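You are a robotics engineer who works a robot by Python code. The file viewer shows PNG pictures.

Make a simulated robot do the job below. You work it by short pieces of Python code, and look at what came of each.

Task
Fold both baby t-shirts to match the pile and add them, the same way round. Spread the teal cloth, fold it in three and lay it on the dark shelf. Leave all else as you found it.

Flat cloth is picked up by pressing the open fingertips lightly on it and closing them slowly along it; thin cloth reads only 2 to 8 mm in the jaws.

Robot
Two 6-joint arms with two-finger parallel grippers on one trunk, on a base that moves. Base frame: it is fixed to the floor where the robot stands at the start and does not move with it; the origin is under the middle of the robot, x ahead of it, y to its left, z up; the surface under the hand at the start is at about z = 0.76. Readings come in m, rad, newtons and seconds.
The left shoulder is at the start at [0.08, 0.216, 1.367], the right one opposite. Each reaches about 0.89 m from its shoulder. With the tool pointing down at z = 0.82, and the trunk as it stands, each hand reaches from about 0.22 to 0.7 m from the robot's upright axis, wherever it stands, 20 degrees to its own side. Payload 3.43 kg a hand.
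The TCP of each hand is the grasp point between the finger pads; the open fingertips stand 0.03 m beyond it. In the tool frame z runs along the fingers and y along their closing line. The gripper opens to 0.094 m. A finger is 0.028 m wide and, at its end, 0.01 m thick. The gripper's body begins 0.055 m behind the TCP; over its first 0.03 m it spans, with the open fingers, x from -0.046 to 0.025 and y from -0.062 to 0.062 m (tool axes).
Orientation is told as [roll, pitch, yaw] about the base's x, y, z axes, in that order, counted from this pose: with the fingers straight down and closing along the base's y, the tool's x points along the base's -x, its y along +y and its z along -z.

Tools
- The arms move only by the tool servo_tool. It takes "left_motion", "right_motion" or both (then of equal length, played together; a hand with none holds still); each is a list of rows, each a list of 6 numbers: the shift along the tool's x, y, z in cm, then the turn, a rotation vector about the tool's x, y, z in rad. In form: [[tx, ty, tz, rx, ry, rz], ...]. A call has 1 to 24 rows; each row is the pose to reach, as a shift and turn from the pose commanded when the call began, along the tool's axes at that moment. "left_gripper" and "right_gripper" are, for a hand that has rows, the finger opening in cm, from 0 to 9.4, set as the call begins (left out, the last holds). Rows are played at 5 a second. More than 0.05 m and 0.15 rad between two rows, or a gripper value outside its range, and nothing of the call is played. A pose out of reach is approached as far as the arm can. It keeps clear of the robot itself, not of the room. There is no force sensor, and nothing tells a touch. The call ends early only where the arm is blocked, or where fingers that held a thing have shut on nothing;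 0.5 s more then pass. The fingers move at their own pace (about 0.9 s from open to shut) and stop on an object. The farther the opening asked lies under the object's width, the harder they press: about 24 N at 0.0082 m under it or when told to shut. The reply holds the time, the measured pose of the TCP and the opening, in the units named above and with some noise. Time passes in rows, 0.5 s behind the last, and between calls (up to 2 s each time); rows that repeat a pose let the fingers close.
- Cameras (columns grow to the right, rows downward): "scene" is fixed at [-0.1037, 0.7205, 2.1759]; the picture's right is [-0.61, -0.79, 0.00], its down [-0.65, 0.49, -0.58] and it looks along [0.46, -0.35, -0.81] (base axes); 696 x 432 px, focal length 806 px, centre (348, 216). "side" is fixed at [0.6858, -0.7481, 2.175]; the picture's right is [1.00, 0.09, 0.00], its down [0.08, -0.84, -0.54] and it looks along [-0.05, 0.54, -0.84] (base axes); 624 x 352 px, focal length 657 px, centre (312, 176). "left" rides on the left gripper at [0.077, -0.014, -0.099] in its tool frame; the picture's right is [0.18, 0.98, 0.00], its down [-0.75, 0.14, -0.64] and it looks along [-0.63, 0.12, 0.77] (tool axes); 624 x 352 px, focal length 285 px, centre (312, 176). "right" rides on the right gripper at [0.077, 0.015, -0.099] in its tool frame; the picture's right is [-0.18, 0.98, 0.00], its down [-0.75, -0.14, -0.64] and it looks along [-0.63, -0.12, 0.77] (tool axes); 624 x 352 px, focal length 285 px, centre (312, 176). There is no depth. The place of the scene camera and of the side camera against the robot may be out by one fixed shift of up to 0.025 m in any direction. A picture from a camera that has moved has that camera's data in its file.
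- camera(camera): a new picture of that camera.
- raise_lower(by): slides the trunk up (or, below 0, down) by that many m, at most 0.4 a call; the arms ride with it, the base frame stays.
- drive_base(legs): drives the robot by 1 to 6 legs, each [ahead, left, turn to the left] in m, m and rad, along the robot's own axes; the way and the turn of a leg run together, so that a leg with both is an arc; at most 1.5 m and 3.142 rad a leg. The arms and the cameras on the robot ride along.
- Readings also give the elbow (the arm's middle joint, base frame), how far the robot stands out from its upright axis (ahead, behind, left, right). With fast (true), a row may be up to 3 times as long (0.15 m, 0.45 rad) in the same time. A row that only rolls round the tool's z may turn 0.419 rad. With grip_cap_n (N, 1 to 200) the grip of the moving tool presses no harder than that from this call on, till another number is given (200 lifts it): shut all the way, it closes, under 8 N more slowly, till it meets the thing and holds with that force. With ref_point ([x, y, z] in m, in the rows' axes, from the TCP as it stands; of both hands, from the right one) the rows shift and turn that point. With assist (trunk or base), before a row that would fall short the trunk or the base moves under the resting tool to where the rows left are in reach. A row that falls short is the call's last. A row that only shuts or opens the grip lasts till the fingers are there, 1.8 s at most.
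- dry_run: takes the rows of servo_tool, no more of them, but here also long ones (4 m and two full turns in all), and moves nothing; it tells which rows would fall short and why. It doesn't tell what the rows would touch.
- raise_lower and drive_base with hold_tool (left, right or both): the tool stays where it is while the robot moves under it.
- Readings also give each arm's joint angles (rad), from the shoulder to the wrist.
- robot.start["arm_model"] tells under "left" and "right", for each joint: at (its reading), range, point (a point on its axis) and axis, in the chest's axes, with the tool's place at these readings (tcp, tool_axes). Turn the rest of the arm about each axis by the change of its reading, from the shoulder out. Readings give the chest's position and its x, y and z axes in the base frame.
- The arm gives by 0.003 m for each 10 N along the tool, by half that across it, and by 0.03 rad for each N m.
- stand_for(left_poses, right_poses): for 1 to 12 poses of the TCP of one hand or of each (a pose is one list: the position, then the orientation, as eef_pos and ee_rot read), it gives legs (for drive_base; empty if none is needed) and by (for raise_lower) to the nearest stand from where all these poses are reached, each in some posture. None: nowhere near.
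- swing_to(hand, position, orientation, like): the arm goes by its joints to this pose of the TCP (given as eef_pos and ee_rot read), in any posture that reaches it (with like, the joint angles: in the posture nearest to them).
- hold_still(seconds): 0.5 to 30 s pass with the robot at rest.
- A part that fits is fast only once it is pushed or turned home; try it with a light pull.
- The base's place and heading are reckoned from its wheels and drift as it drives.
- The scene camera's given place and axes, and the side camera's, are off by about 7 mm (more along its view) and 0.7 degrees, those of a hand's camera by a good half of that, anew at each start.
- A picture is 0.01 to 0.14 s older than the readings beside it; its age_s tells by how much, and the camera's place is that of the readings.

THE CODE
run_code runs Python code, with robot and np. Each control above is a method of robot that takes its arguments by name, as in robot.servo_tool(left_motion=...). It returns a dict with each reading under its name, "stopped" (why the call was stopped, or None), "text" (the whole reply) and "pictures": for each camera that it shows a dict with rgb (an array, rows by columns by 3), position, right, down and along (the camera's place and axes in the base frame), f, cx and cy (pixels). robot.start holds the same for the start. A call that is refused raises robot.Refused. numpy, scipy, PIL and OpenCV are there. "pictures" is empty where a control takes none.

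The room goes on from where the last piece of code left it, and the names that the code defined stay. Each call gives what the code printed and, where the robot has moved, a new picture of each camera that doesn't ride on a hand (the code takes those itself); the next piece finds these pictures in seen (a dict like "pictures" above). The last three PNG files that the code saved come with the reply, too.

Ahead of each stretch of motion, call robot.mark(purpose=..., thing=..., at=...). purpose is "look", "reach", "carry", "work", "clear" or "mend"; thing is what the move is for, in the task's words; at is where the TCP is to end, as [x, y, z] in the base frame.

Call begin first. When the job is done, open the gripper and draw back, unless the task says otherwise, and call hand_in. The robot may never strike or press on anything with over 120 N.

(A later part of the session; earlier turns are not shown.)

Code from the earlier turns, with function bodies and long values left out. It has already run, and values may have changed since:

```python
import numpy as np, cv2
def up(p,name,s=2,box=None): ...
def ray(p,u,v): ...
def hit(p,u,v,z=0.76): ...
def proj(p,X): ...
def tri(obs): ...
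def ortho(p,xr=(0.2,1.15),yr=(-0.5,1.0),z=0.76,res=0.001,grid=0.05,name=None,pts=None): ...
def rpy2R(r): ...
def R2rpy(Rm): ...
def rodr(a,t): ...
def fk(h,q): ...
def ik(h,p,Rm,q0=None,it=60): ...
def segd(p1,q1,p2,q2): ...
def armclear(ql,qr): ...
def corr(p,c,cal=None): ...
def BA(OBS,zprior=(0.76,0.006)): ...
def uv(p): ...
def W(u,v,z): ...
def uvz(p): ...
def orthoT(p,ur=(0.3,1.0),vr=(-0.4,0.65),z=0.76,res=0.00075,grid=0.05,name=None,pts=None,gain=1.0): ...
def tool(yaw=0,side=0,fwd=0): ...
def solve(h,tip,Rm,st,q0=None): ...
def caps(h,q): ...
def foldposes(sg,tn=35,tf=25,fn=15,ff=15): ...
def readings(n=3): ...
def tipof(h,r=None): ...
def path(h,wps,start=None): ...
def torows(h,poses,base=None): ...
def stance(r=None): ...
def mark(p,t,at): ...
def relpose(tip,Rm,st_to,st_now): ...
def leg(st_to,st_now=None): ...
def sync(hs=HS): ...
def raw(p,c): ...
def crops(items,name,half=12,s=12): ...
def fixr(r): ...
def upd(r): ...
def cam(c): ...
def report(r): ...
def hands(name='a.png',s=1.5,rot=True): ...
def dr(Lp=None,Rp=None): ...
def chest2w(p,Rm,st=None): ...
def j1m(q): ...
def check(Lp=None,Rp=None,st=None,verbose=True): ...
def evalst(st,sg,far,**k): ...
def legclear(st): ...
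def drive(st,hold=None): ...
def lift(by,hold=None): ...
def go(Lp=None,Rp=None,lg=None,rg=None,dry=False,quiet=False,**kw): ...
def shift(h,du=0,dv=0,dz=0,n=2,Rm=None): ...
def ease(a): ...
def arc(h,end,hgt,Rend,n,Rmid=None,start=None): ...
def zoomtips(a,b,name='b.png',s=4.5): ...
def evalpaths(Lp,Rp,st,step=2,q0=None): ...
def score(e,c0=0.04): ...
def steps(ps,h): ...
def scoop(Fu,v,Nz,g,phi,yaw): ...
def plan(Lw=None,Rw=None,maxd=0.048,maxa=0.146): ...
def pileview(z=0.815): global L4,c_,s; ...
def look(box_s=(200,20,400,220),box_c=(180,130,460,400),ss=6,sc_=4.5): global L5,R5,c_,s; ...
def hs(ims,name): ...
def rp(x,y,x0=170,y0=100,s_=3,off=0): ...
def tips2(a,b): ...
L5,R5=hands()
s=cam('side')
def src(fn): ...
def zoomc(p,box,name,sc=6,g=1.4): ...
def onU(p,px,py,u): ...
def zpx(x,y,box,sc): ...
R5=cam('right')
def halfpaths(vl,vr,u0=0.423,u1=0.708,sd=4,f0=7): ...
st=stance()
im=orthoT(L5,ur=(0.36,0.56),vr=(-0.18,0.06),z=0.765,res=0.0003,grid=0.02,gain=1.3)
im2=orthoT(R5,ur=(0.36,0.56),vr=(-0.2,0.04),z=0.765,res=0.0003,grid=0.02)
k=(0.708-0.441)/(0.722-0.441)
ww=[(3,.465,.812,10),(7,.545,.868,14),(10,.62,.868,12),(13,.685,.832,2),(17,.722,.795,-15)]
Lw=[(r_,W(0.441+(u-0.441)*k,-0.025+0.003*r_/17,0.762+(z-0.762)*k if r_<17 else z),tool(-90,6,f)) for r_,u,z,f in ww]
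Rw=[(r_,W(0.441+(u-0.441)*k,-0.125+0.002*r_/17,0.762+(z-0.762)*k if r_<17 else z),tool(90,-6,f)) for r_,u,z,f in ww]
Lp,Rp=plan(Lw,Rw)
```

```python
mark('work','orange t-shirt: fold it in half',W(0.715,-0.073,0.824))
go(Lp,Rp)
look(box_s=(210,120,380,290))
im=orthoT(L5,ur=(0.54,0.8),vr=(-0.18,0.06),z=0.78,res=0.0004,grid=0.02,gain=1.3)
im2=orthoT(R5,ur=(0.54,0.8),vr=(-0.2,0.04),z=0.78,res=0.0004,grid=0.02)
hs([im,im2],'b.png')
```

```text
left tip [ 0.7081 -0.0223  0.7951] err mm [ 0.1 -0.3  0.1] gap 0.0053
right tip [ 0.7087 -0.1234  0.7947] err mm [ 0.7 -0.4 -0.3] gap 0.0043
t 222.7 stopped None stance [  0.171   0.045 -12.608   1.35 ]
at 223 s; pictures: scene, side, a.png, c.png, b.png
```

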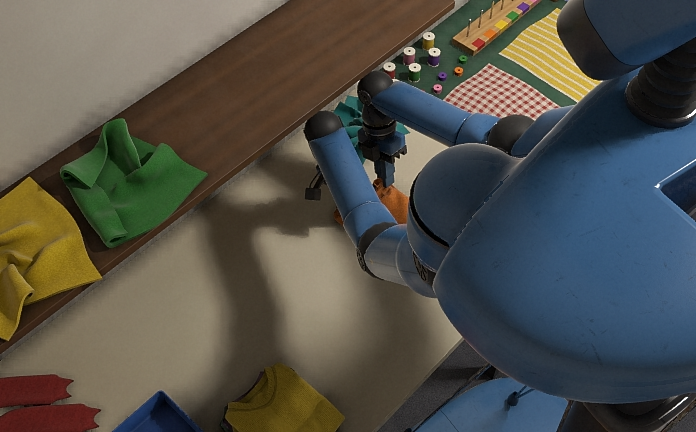

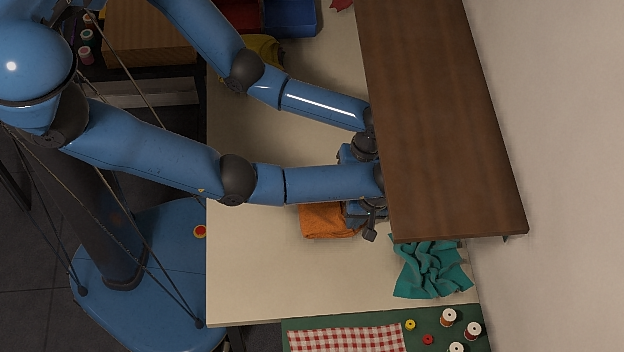

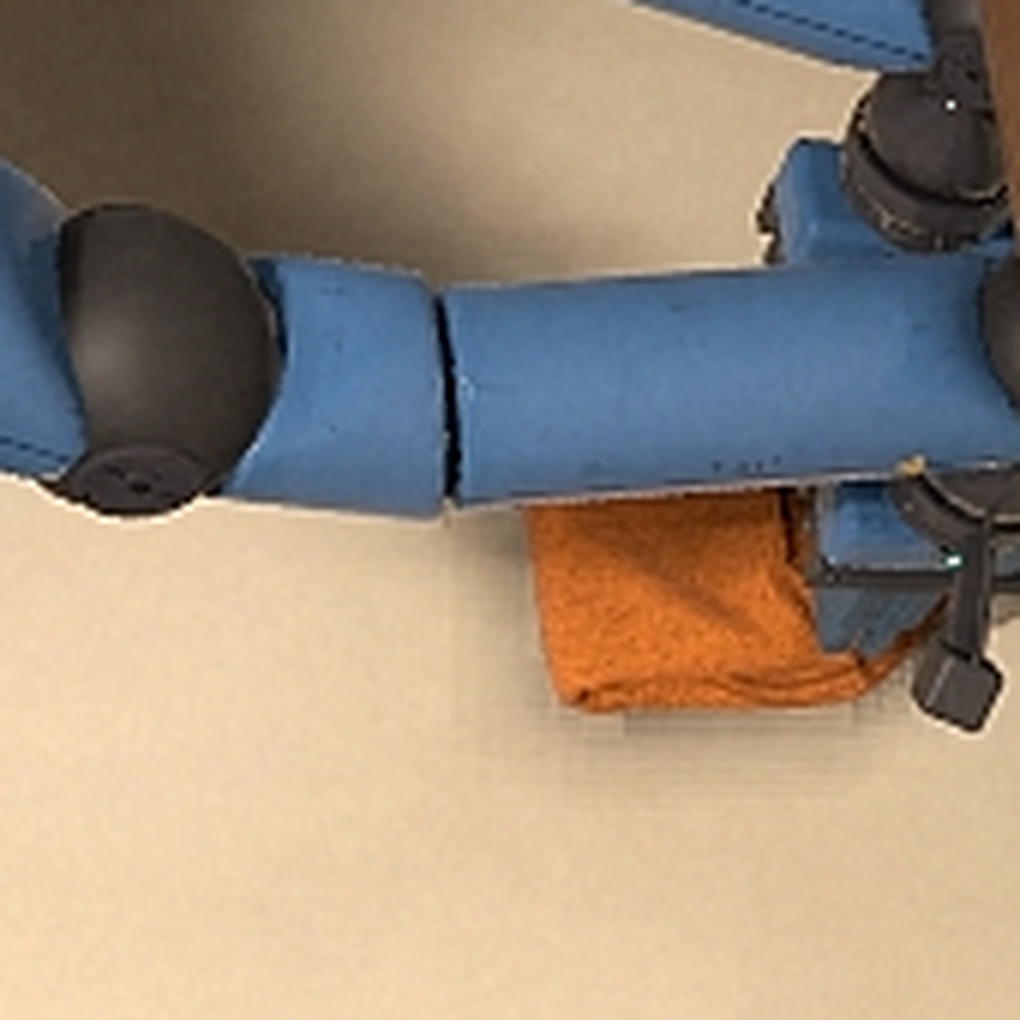

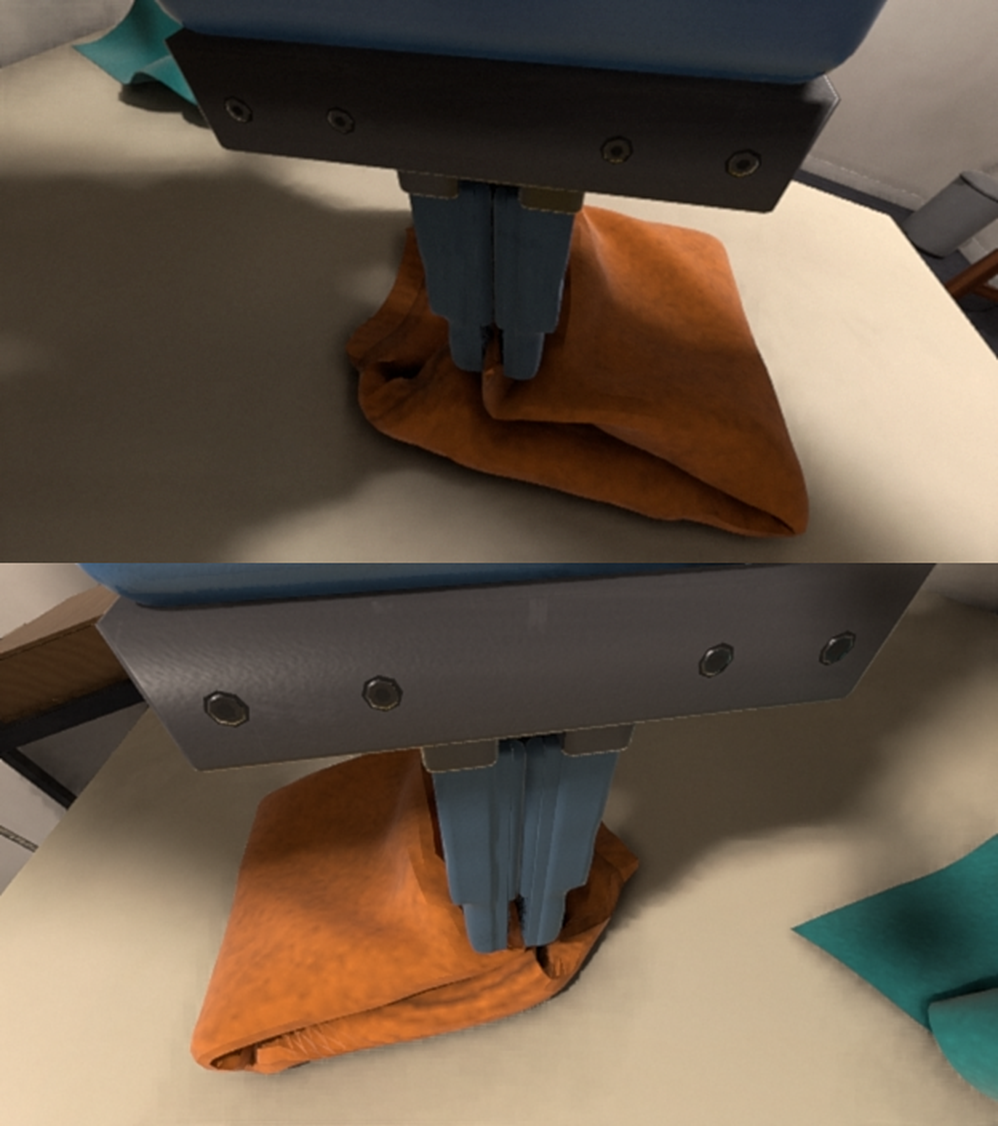

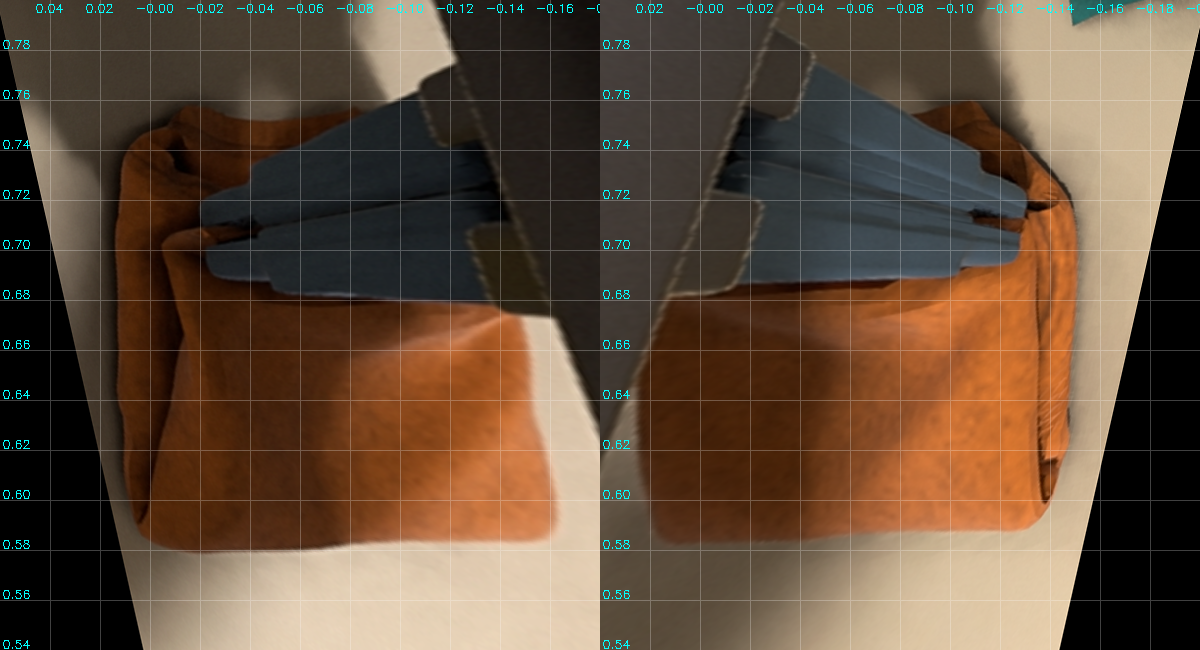

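```python
ww=[(2,.714,.797,-14),(5,.741,.790,-6),(7,.771,.788,2),(10,.771,.815,10)]
Lw=[(r_,W(u,-0.024,z),tool(-90,6,f)) for r_,u,z,f in ww]
Rw=[(r_,W(u,-0.122,z),tool(90,-6,f)) for r_,u,z,f in ww]
Lp,Rp=plan(Lw,Rw);print(len(Lp),evalpaths(Lp,Rp,stance(),1))
mark('clear','orange t-shirt: let go and smooth the hem',W(0.765,-0.073,0.845))
go(Lp,Rp,lg=3.2,rg=3.2)
look(box_s=(210,120,380,290))
```

```text
10 (0.024, 0.537, 0.783, 1.771, 0.032)
left tip [ 0.7714 -0.0245  0.8147] err mm [ 0.4 -0.5 -0.3] gap 0.0323
right tip [ 0.771  -0.1224  0.8148] err mm [-0.  -0.4 -0.2] gap 0.0323
t 225.1 stopped None stance [  0.171   0.045 -12.608   1.35 ]
at 225 s; pictures: scene, side, a.png, b.png, c.png
```

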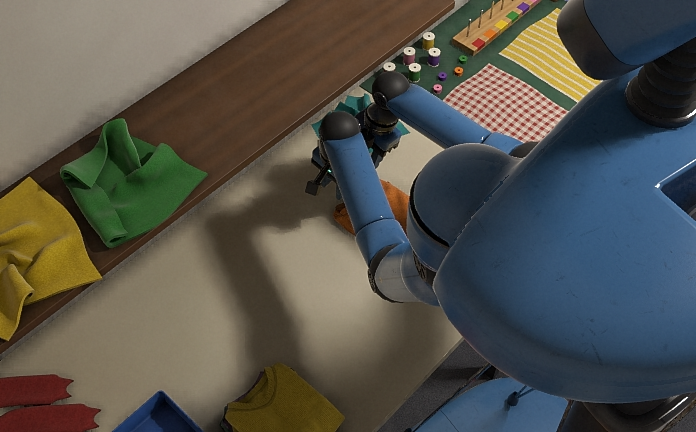

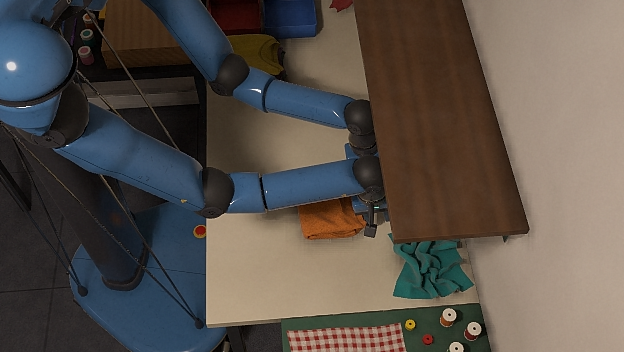

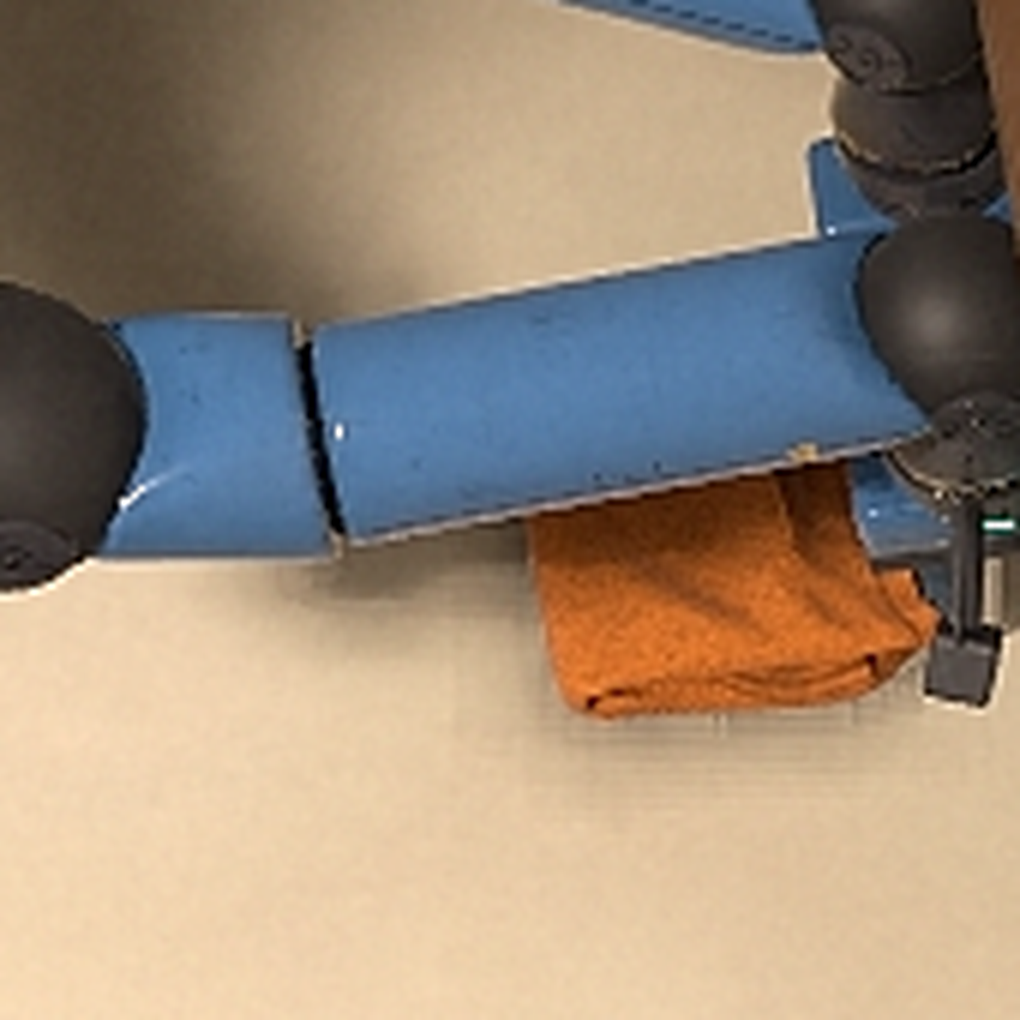

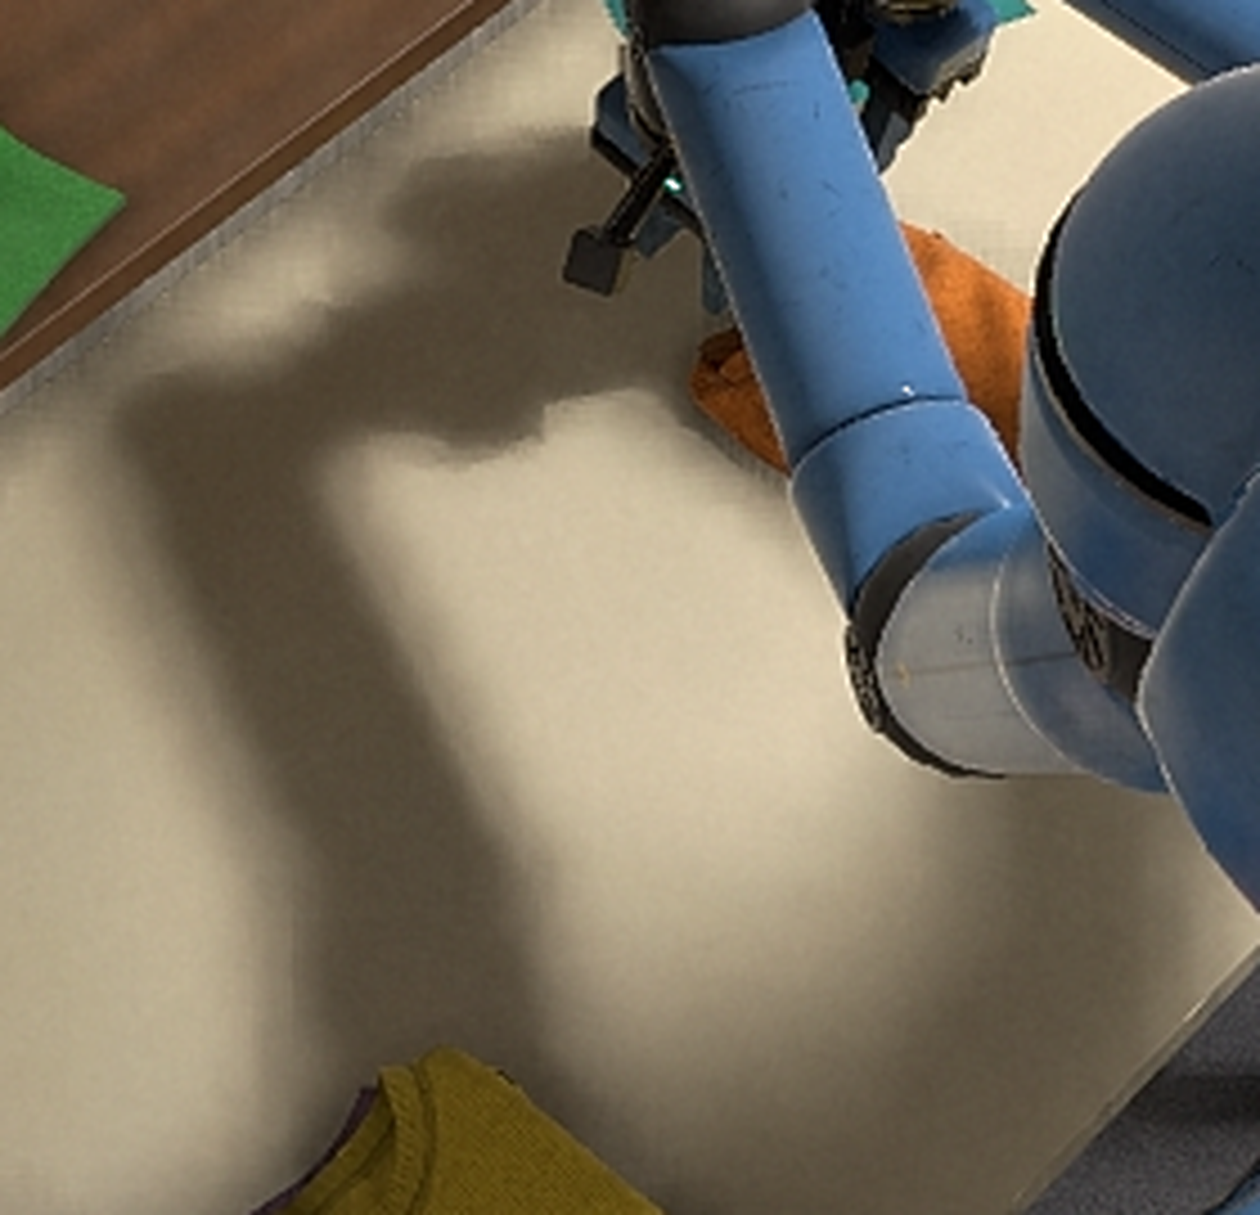

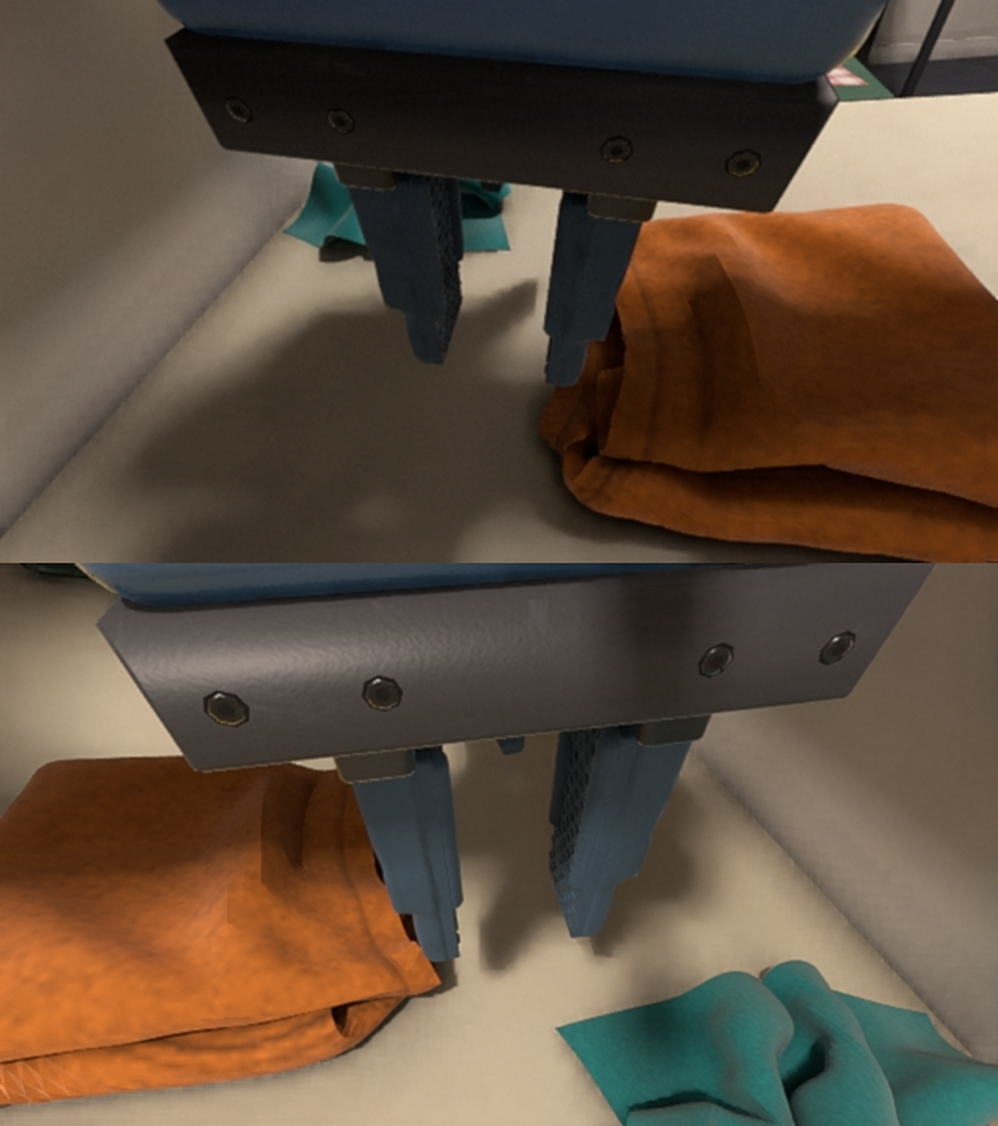

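```python
st=stance()
s0=scoop(0.620,-0.072,0.7615,0.046,11,-90)
Lw=[(3,W(0.72,-0.03,0.83),tool(-90,4,14)),(10,s0[0]+W(0,0,0.045),s0[1])]
Rw=[(3,W(0.71,-0.17,0.832),tool(90,-6,14)),(10,W(0.50,-0.27,0.84),tool(90,0,12))]
Lp,Rp=plan(Lw,Rw);print(len(Lp),evalpaths(Lp,Rp,st,1))
mark('reach','folded orange t-shirt',s0[0]+W(0,0,0.03))
go(Lp,Rp,lg=4.6)
look(box_s=(210,120,380,290))
im=orthoT(L5,ur=(0.52,0.8),vr=(-0.2,0.06),z=0.775,res=0.0004,grid=0.02,gain=1.3)
im2=orthoT(s,ur=(0.52,0.8),vr=(-0.2,0.06),z=0.775,res=0.0004,grid=0.02,gain=1.3)
hs([im,im2],'b.png')
```

```text
10 (0.032, 0.305, 1.242, 1.747, 0.032)
left tip [ 0.5979 -0.0732  0.811 ] err mm [ 0.5 -1.2  0.1] gap 0.0462
right tip [ 0.5003 -0.2702  0.8396] err mm [ 0.3 -0.2 -0.4] gap 0.0323
t 227.5 stopped None stance [  0.171   0.045 -12.608   1.35 ]
at 227 s; pictures: scene, side, a.png, c.png, b.png
```

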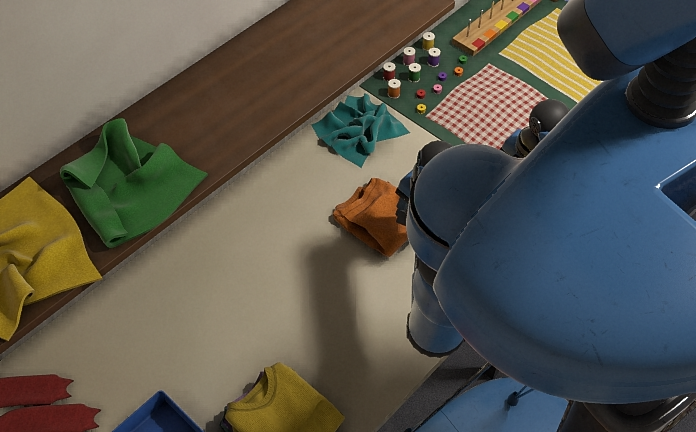

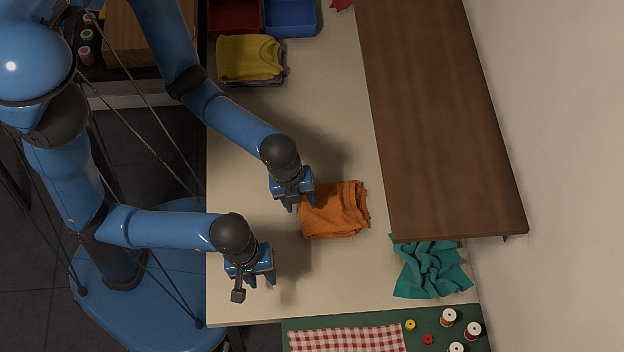

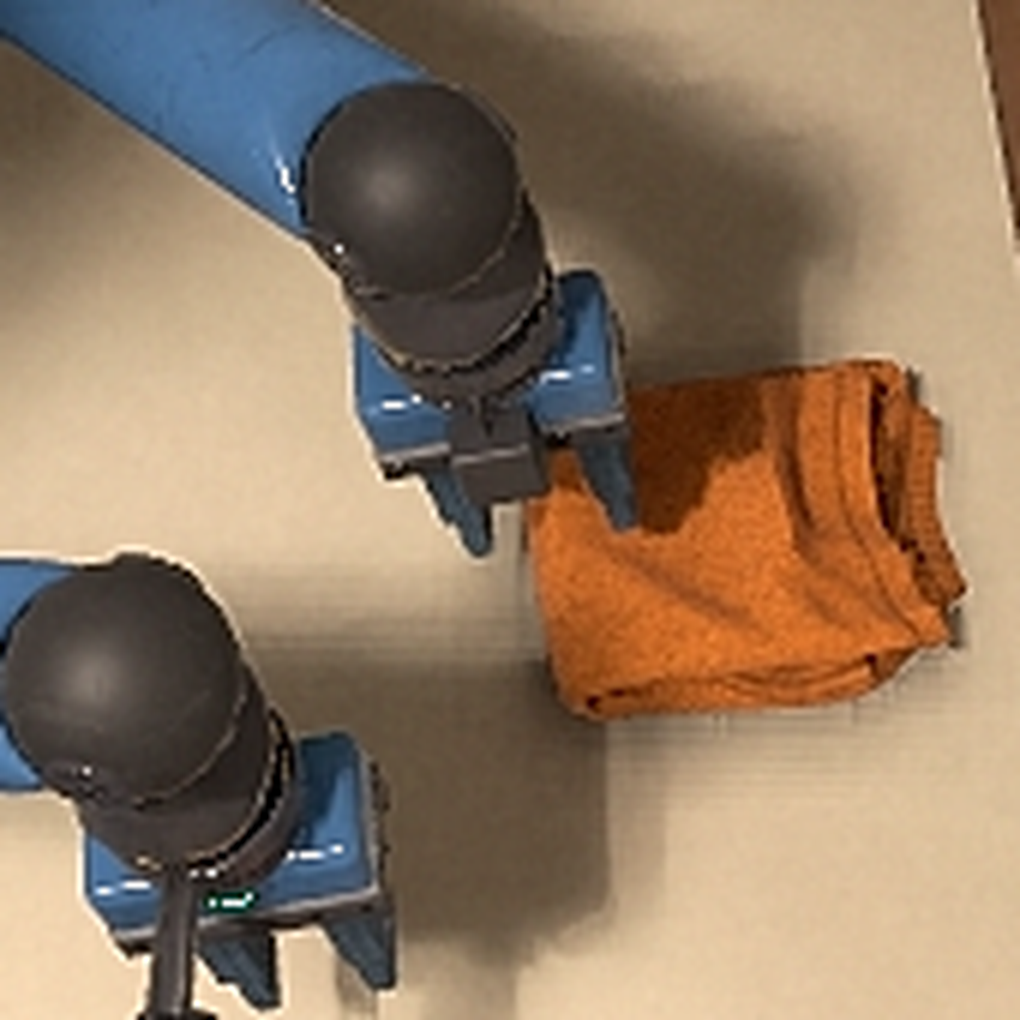

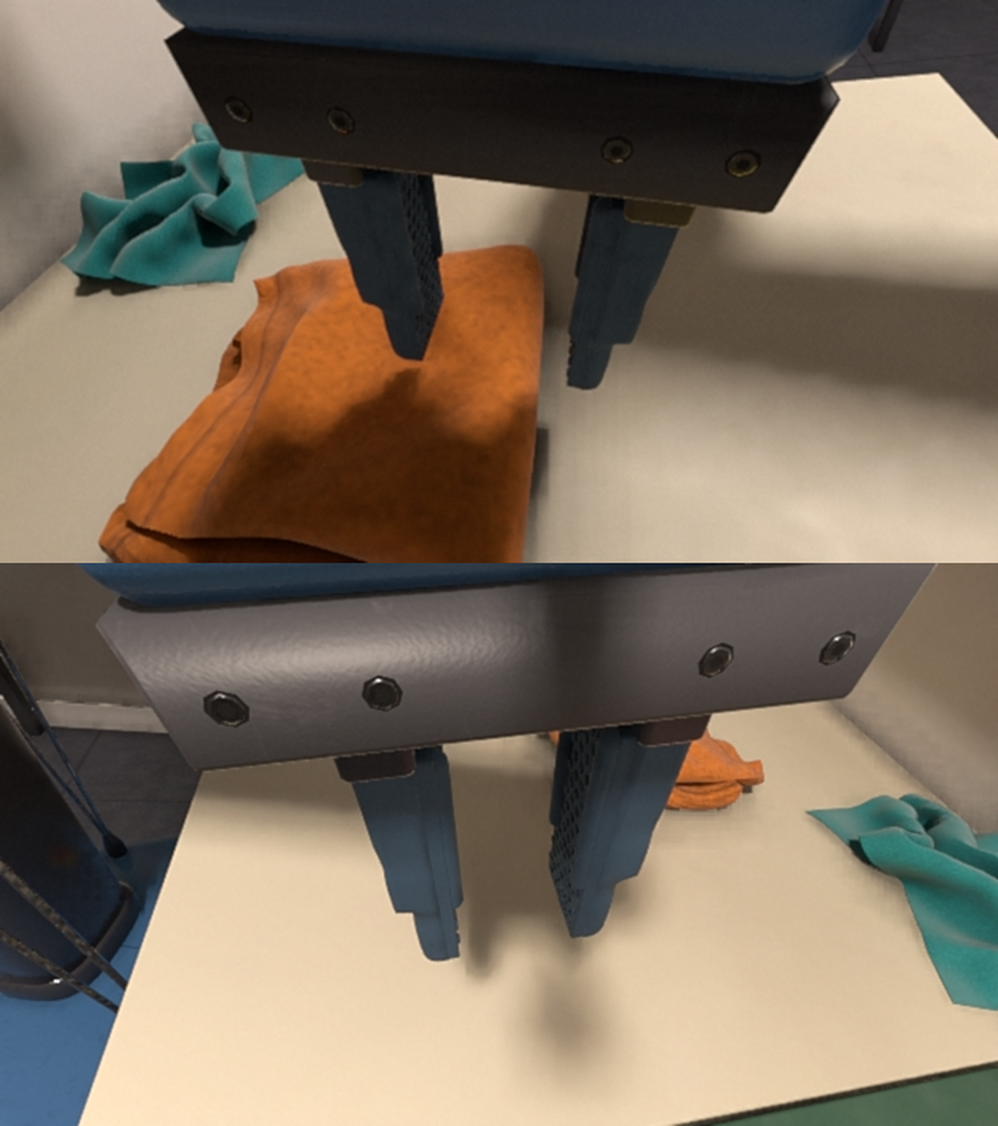

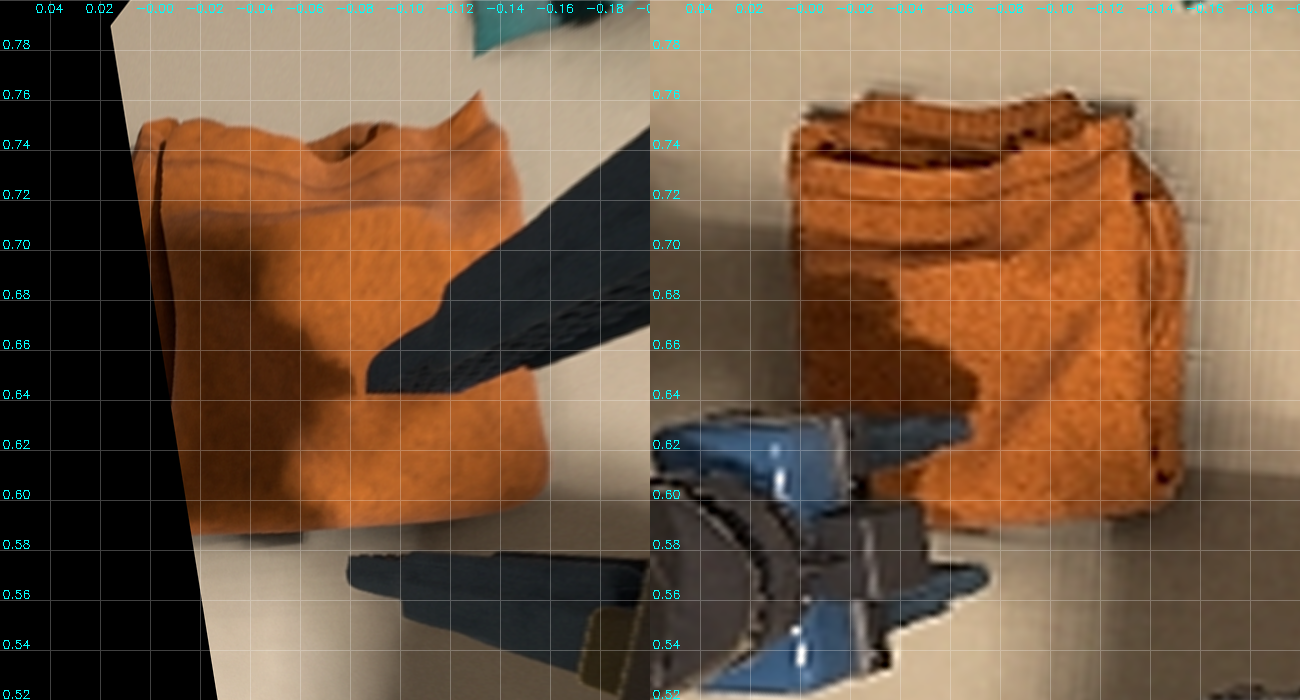

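```python
S=[scoop(0.627,-0.074,Nz,g,phi,-88) for Nz,g,phi in [(0.7615,0.046,11),(0.762,0.026,18),(0.7635,0.008,26)]]
Lp,_=plan([(3,*S[0])],None)
print(evalpaths(Lp+S[1:],[tipof('right')]*(len(Lp)+2),stance(),1))
go(Lp,None,quiet=True)
go([S[1]],None,lg=2.6,quiet=True)
go([S[2]],None,lg=0)
L5=cam('left');s=cam('side')
zoomc(L5,(100,80,520,352),'a.png',3,1.5)
up(np.clip(s['rgb']*1.4,0,255).astype(np.uint8),'b.png',7,(250,140,390,270))
```

```text
(0.107, 0.269, 1.541, 1.747, 0.166)
left tip [ 0.6239 -0.075   0.7673] err mm [ 0.5 -1.   2.1] gap 0.0065
right tip [ 0.4996 -0.2706  0.8398] err mm [-0.4 -0.6 -0.2] gap 0.0323
t 230.9 stopped None stance [  0.17    0.046 -12.608   1.35 ]
at 231 s; pictures: scene, side, a.png, b.png
```

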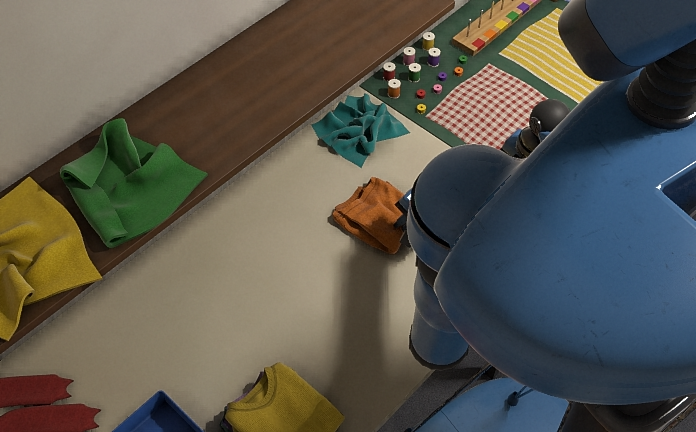

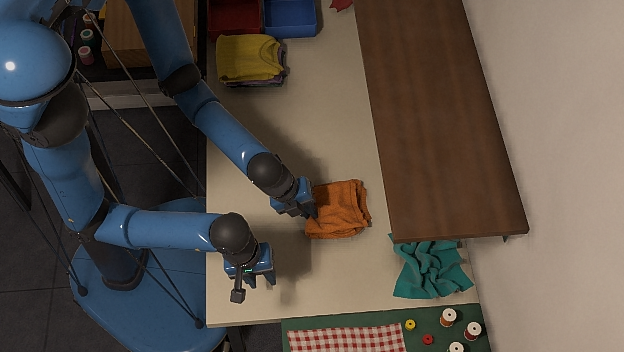

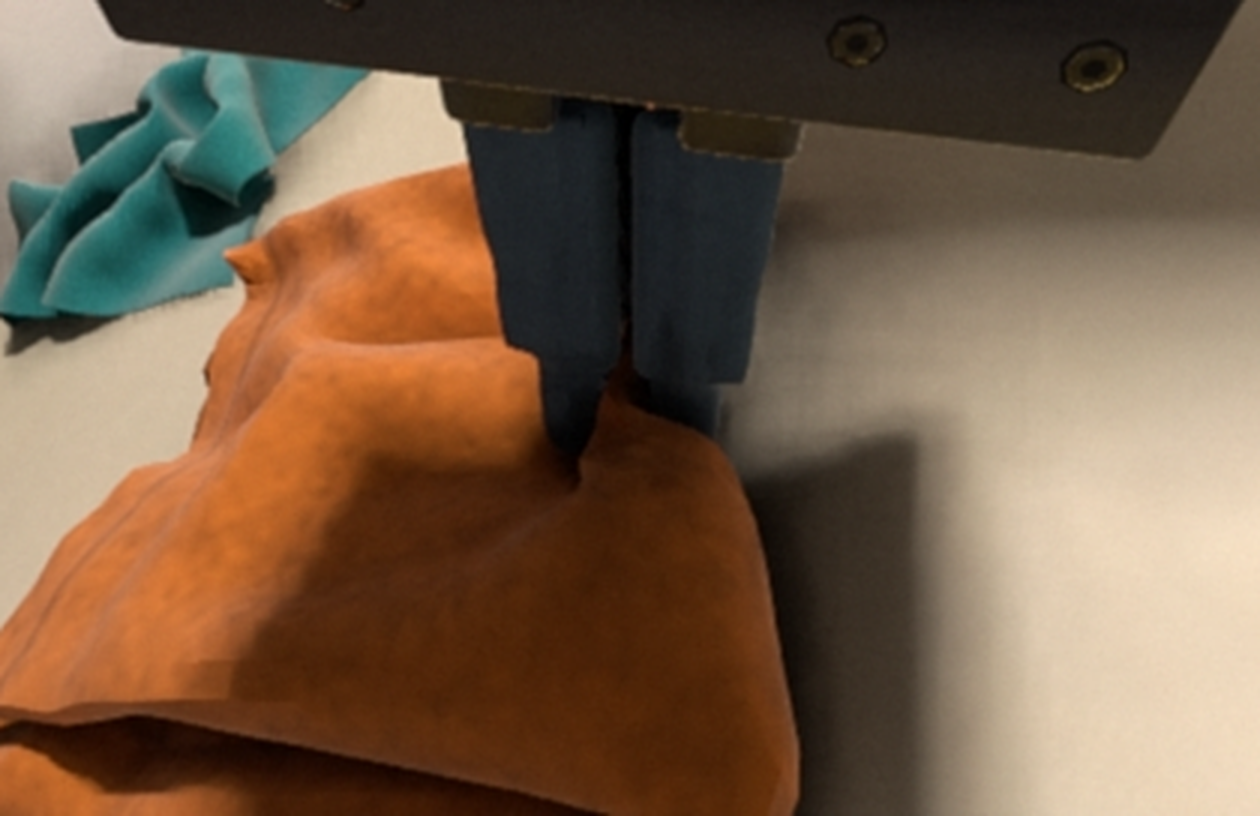

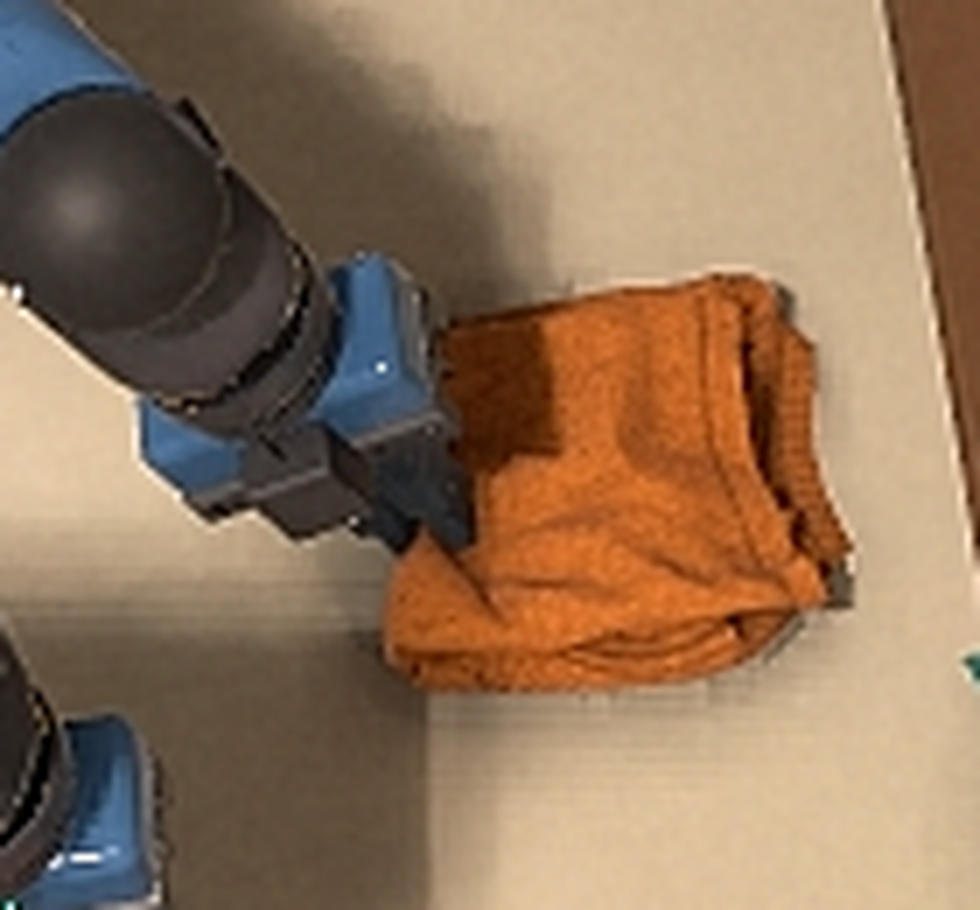

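```python
mark('carry','folded orange t-shirt to the pile',W(0.44,0.406,0.865))
lift(0.15)
st=stance();stP=(0.1,0.09,10,st[3])
tp,Rp_=relpose(W(0.625,0.406,0.995),tool(90,0,5),stP,st)
print(uvz(tp))
look(box_s=(210,100,400,290))
lay=[(0.625,.995,5),(0.598,.968,22),(0.56,.950,29),(0.515,.923,35),(0.482,.895,38),(0.458,.861,41),(0.450,.841,42)]
Lay=[(W(u,0.406,z),tool(90,0,f)) for u,z,f in lay]
print(evalpaths(Lay,None,stP,1))
```

```text
left tip [ 0.6239 -0.0742  0.9144] err mm [0. 0. 0.] gap 0.006
right tip [ 0.5005 -0.2705  0.9895] err mm [0. 0. 0.] gap 0.0323
t 233.4 stopped None stance [  0.171   0.045 -12.608   1.5  ]
[0.7772 0.1353 0.995 ]
(9.0, 0.911, 1.522, 1.783, 0.055)
at 234 s; pictures: scene, side, a.png, b.png, c.png
```

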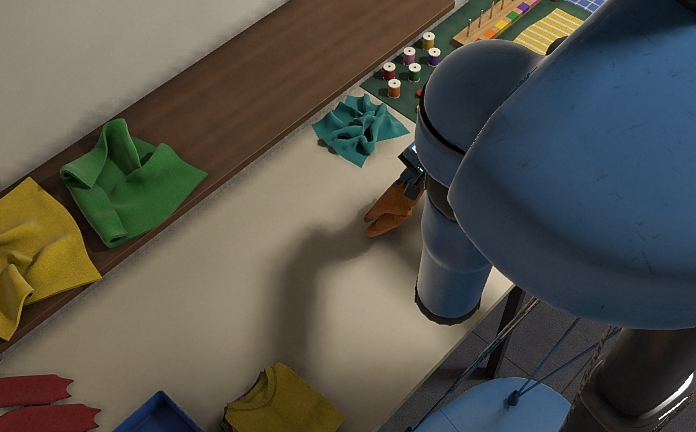

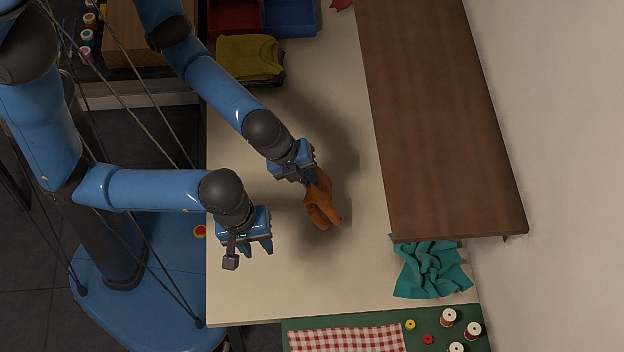

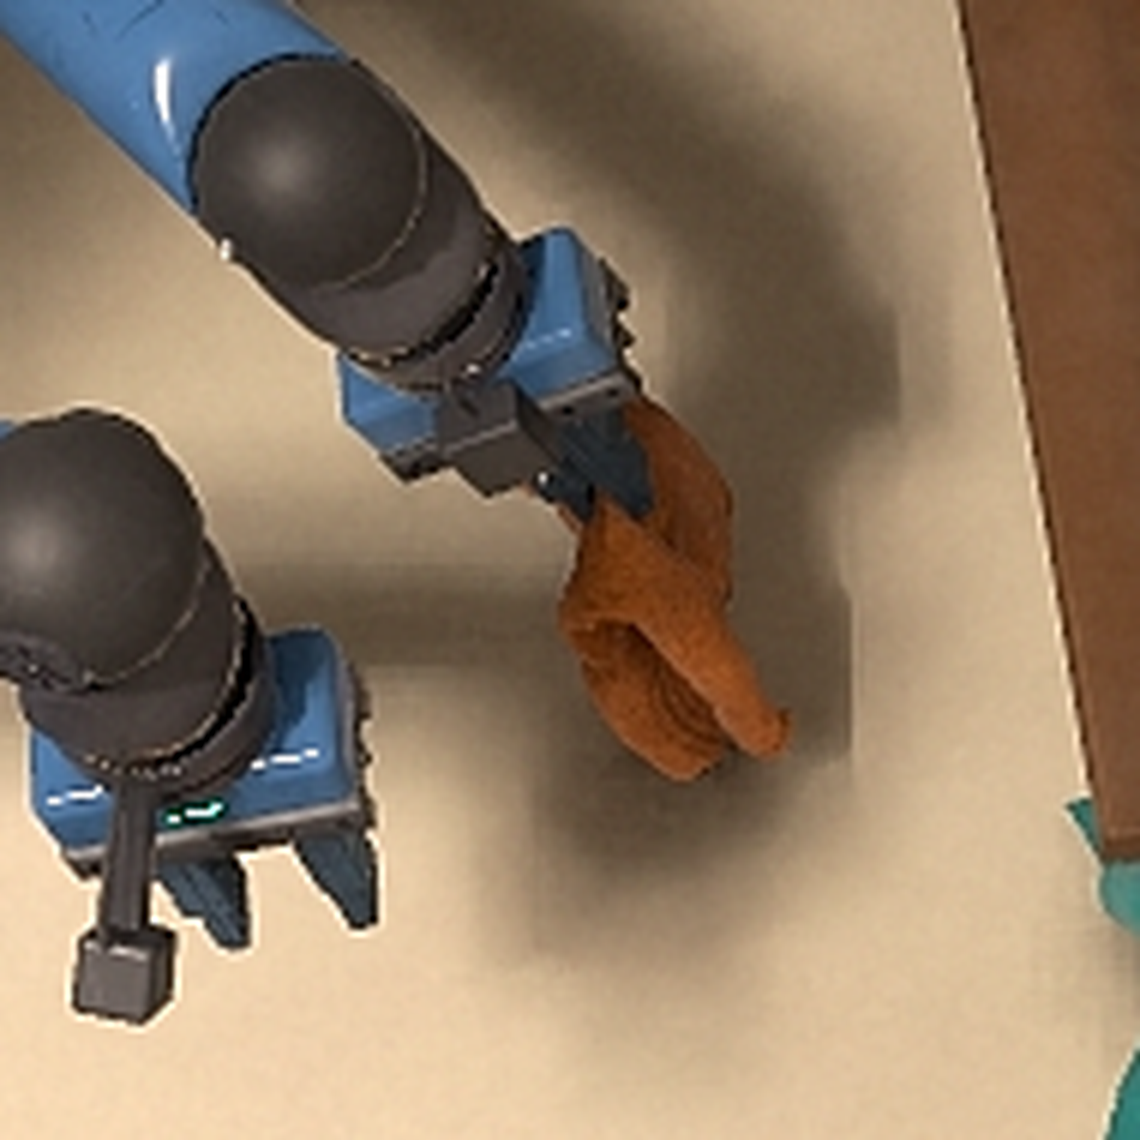

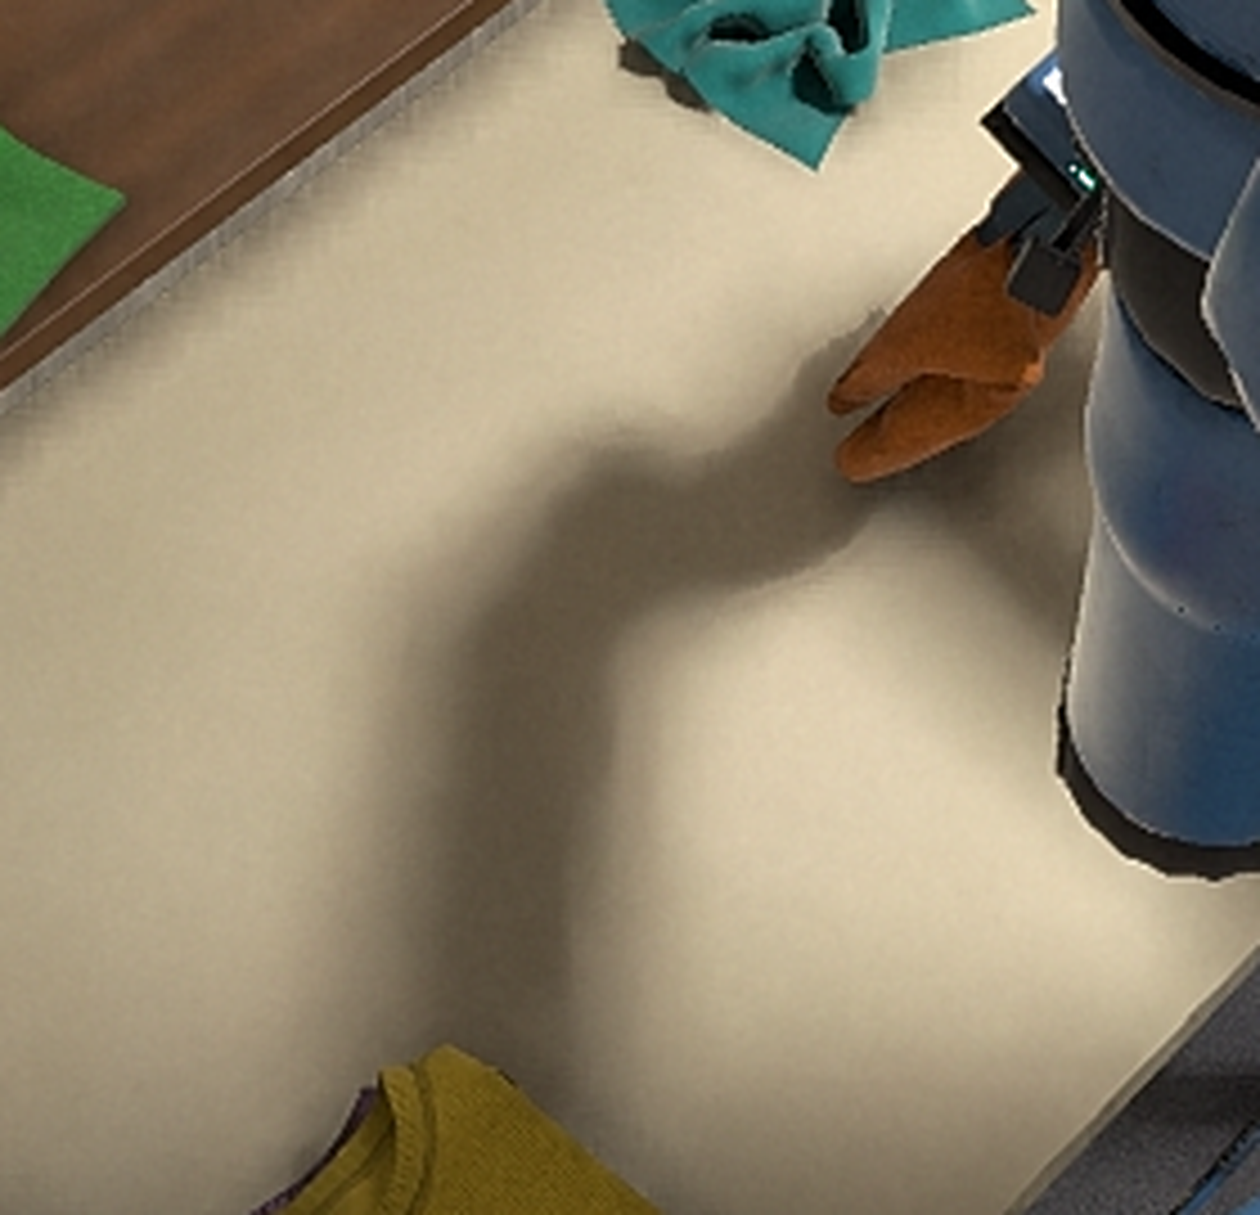

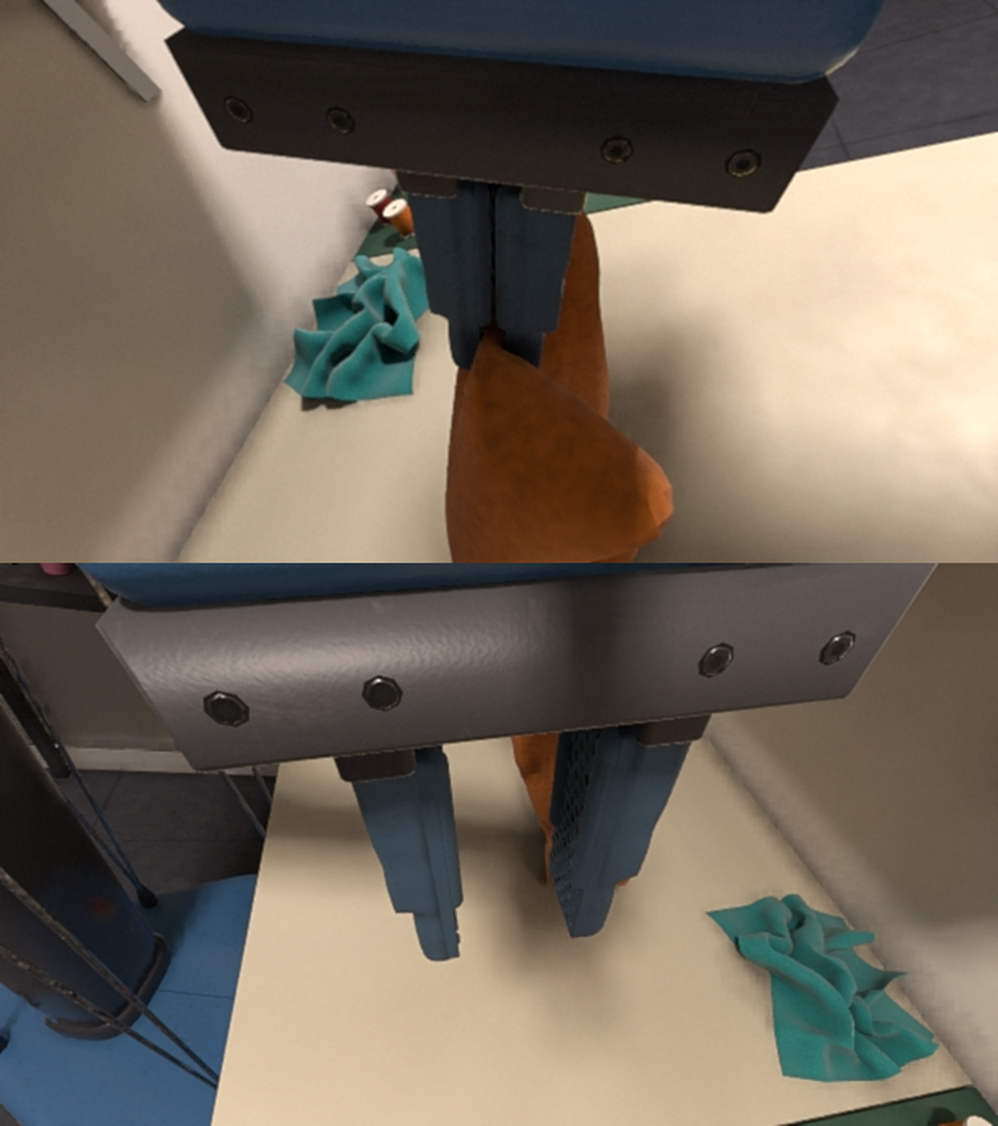

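```python
st=stance();stP=(0.1,0.09,10,st[3])
Lw=[(5,W(0.622,-0.04,0.965),tool(-55,0,20)),(11,W(0.62,0.04,0.99),tool(5,0,10)),(18,W(0.63,0.13,0.998),tool(67.4,0,6))]
Lp,_=plan(Lw,None);print(len(Lp),evalpaths(Lp,[tipof('right')]*len(Lp),st,1))
t2,R2_=relpose(Lp[-1][0],Lp[-1][1],st,stP);print('after drive',uvz(t2))
t3,R3_=relpose(*tipof('right'),st,stP);print('right after drive',uvz(t3))
```

```text
26 (0.107, 0.269, 1.562, 1.891, 0.051)
after drive [0.4911 0.3446 0.998 ]
right after drive [ 0.5256 -0.075   0.9895]
at 234 s; pictures: none, as the robot has not moved
```

```python
go(Lp,None,quiet=True)
drive((0.1,0.09,10))
Lp,_=plan([(6,W(0.620,0.406,0.995),tool(90,0,6))],None);print(len(Lp),evalpaths(Lp,None,stance(),1))
go(Lp,None)
look(box_s=(190,0,350,140),box_c=(170,230,400,432),ss=7,sc_=5)
```

```text
left tip [0.4885 0.3454 0.9978] err mm [0. 0. 0.] gap 0.0055
right tip [ 0.5231 -0.0742  0.9902] err mm [0. 0. 0.] gap 0.0323
t 242.8 stopped None stance [ 0.097  0.091 10.066  1.5  ]
6 (9.0, 0.913, 1.545, 1.88, 0.062)
left tip [0.6214 0.4052 0.9942] err mm [ 1.4 -0.8 -0.8] gap 0.0055
right tip [ 0.5242 -0.0747  0.9896] err mm [ 1.1 -0.5 -0.6] gap 0.0323
t 245.1 stopped None stance [ 0.099  0.09  10.066  1.5  ]
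at 246 s; pictures: scene, side, a.png, b.png, c.png
```

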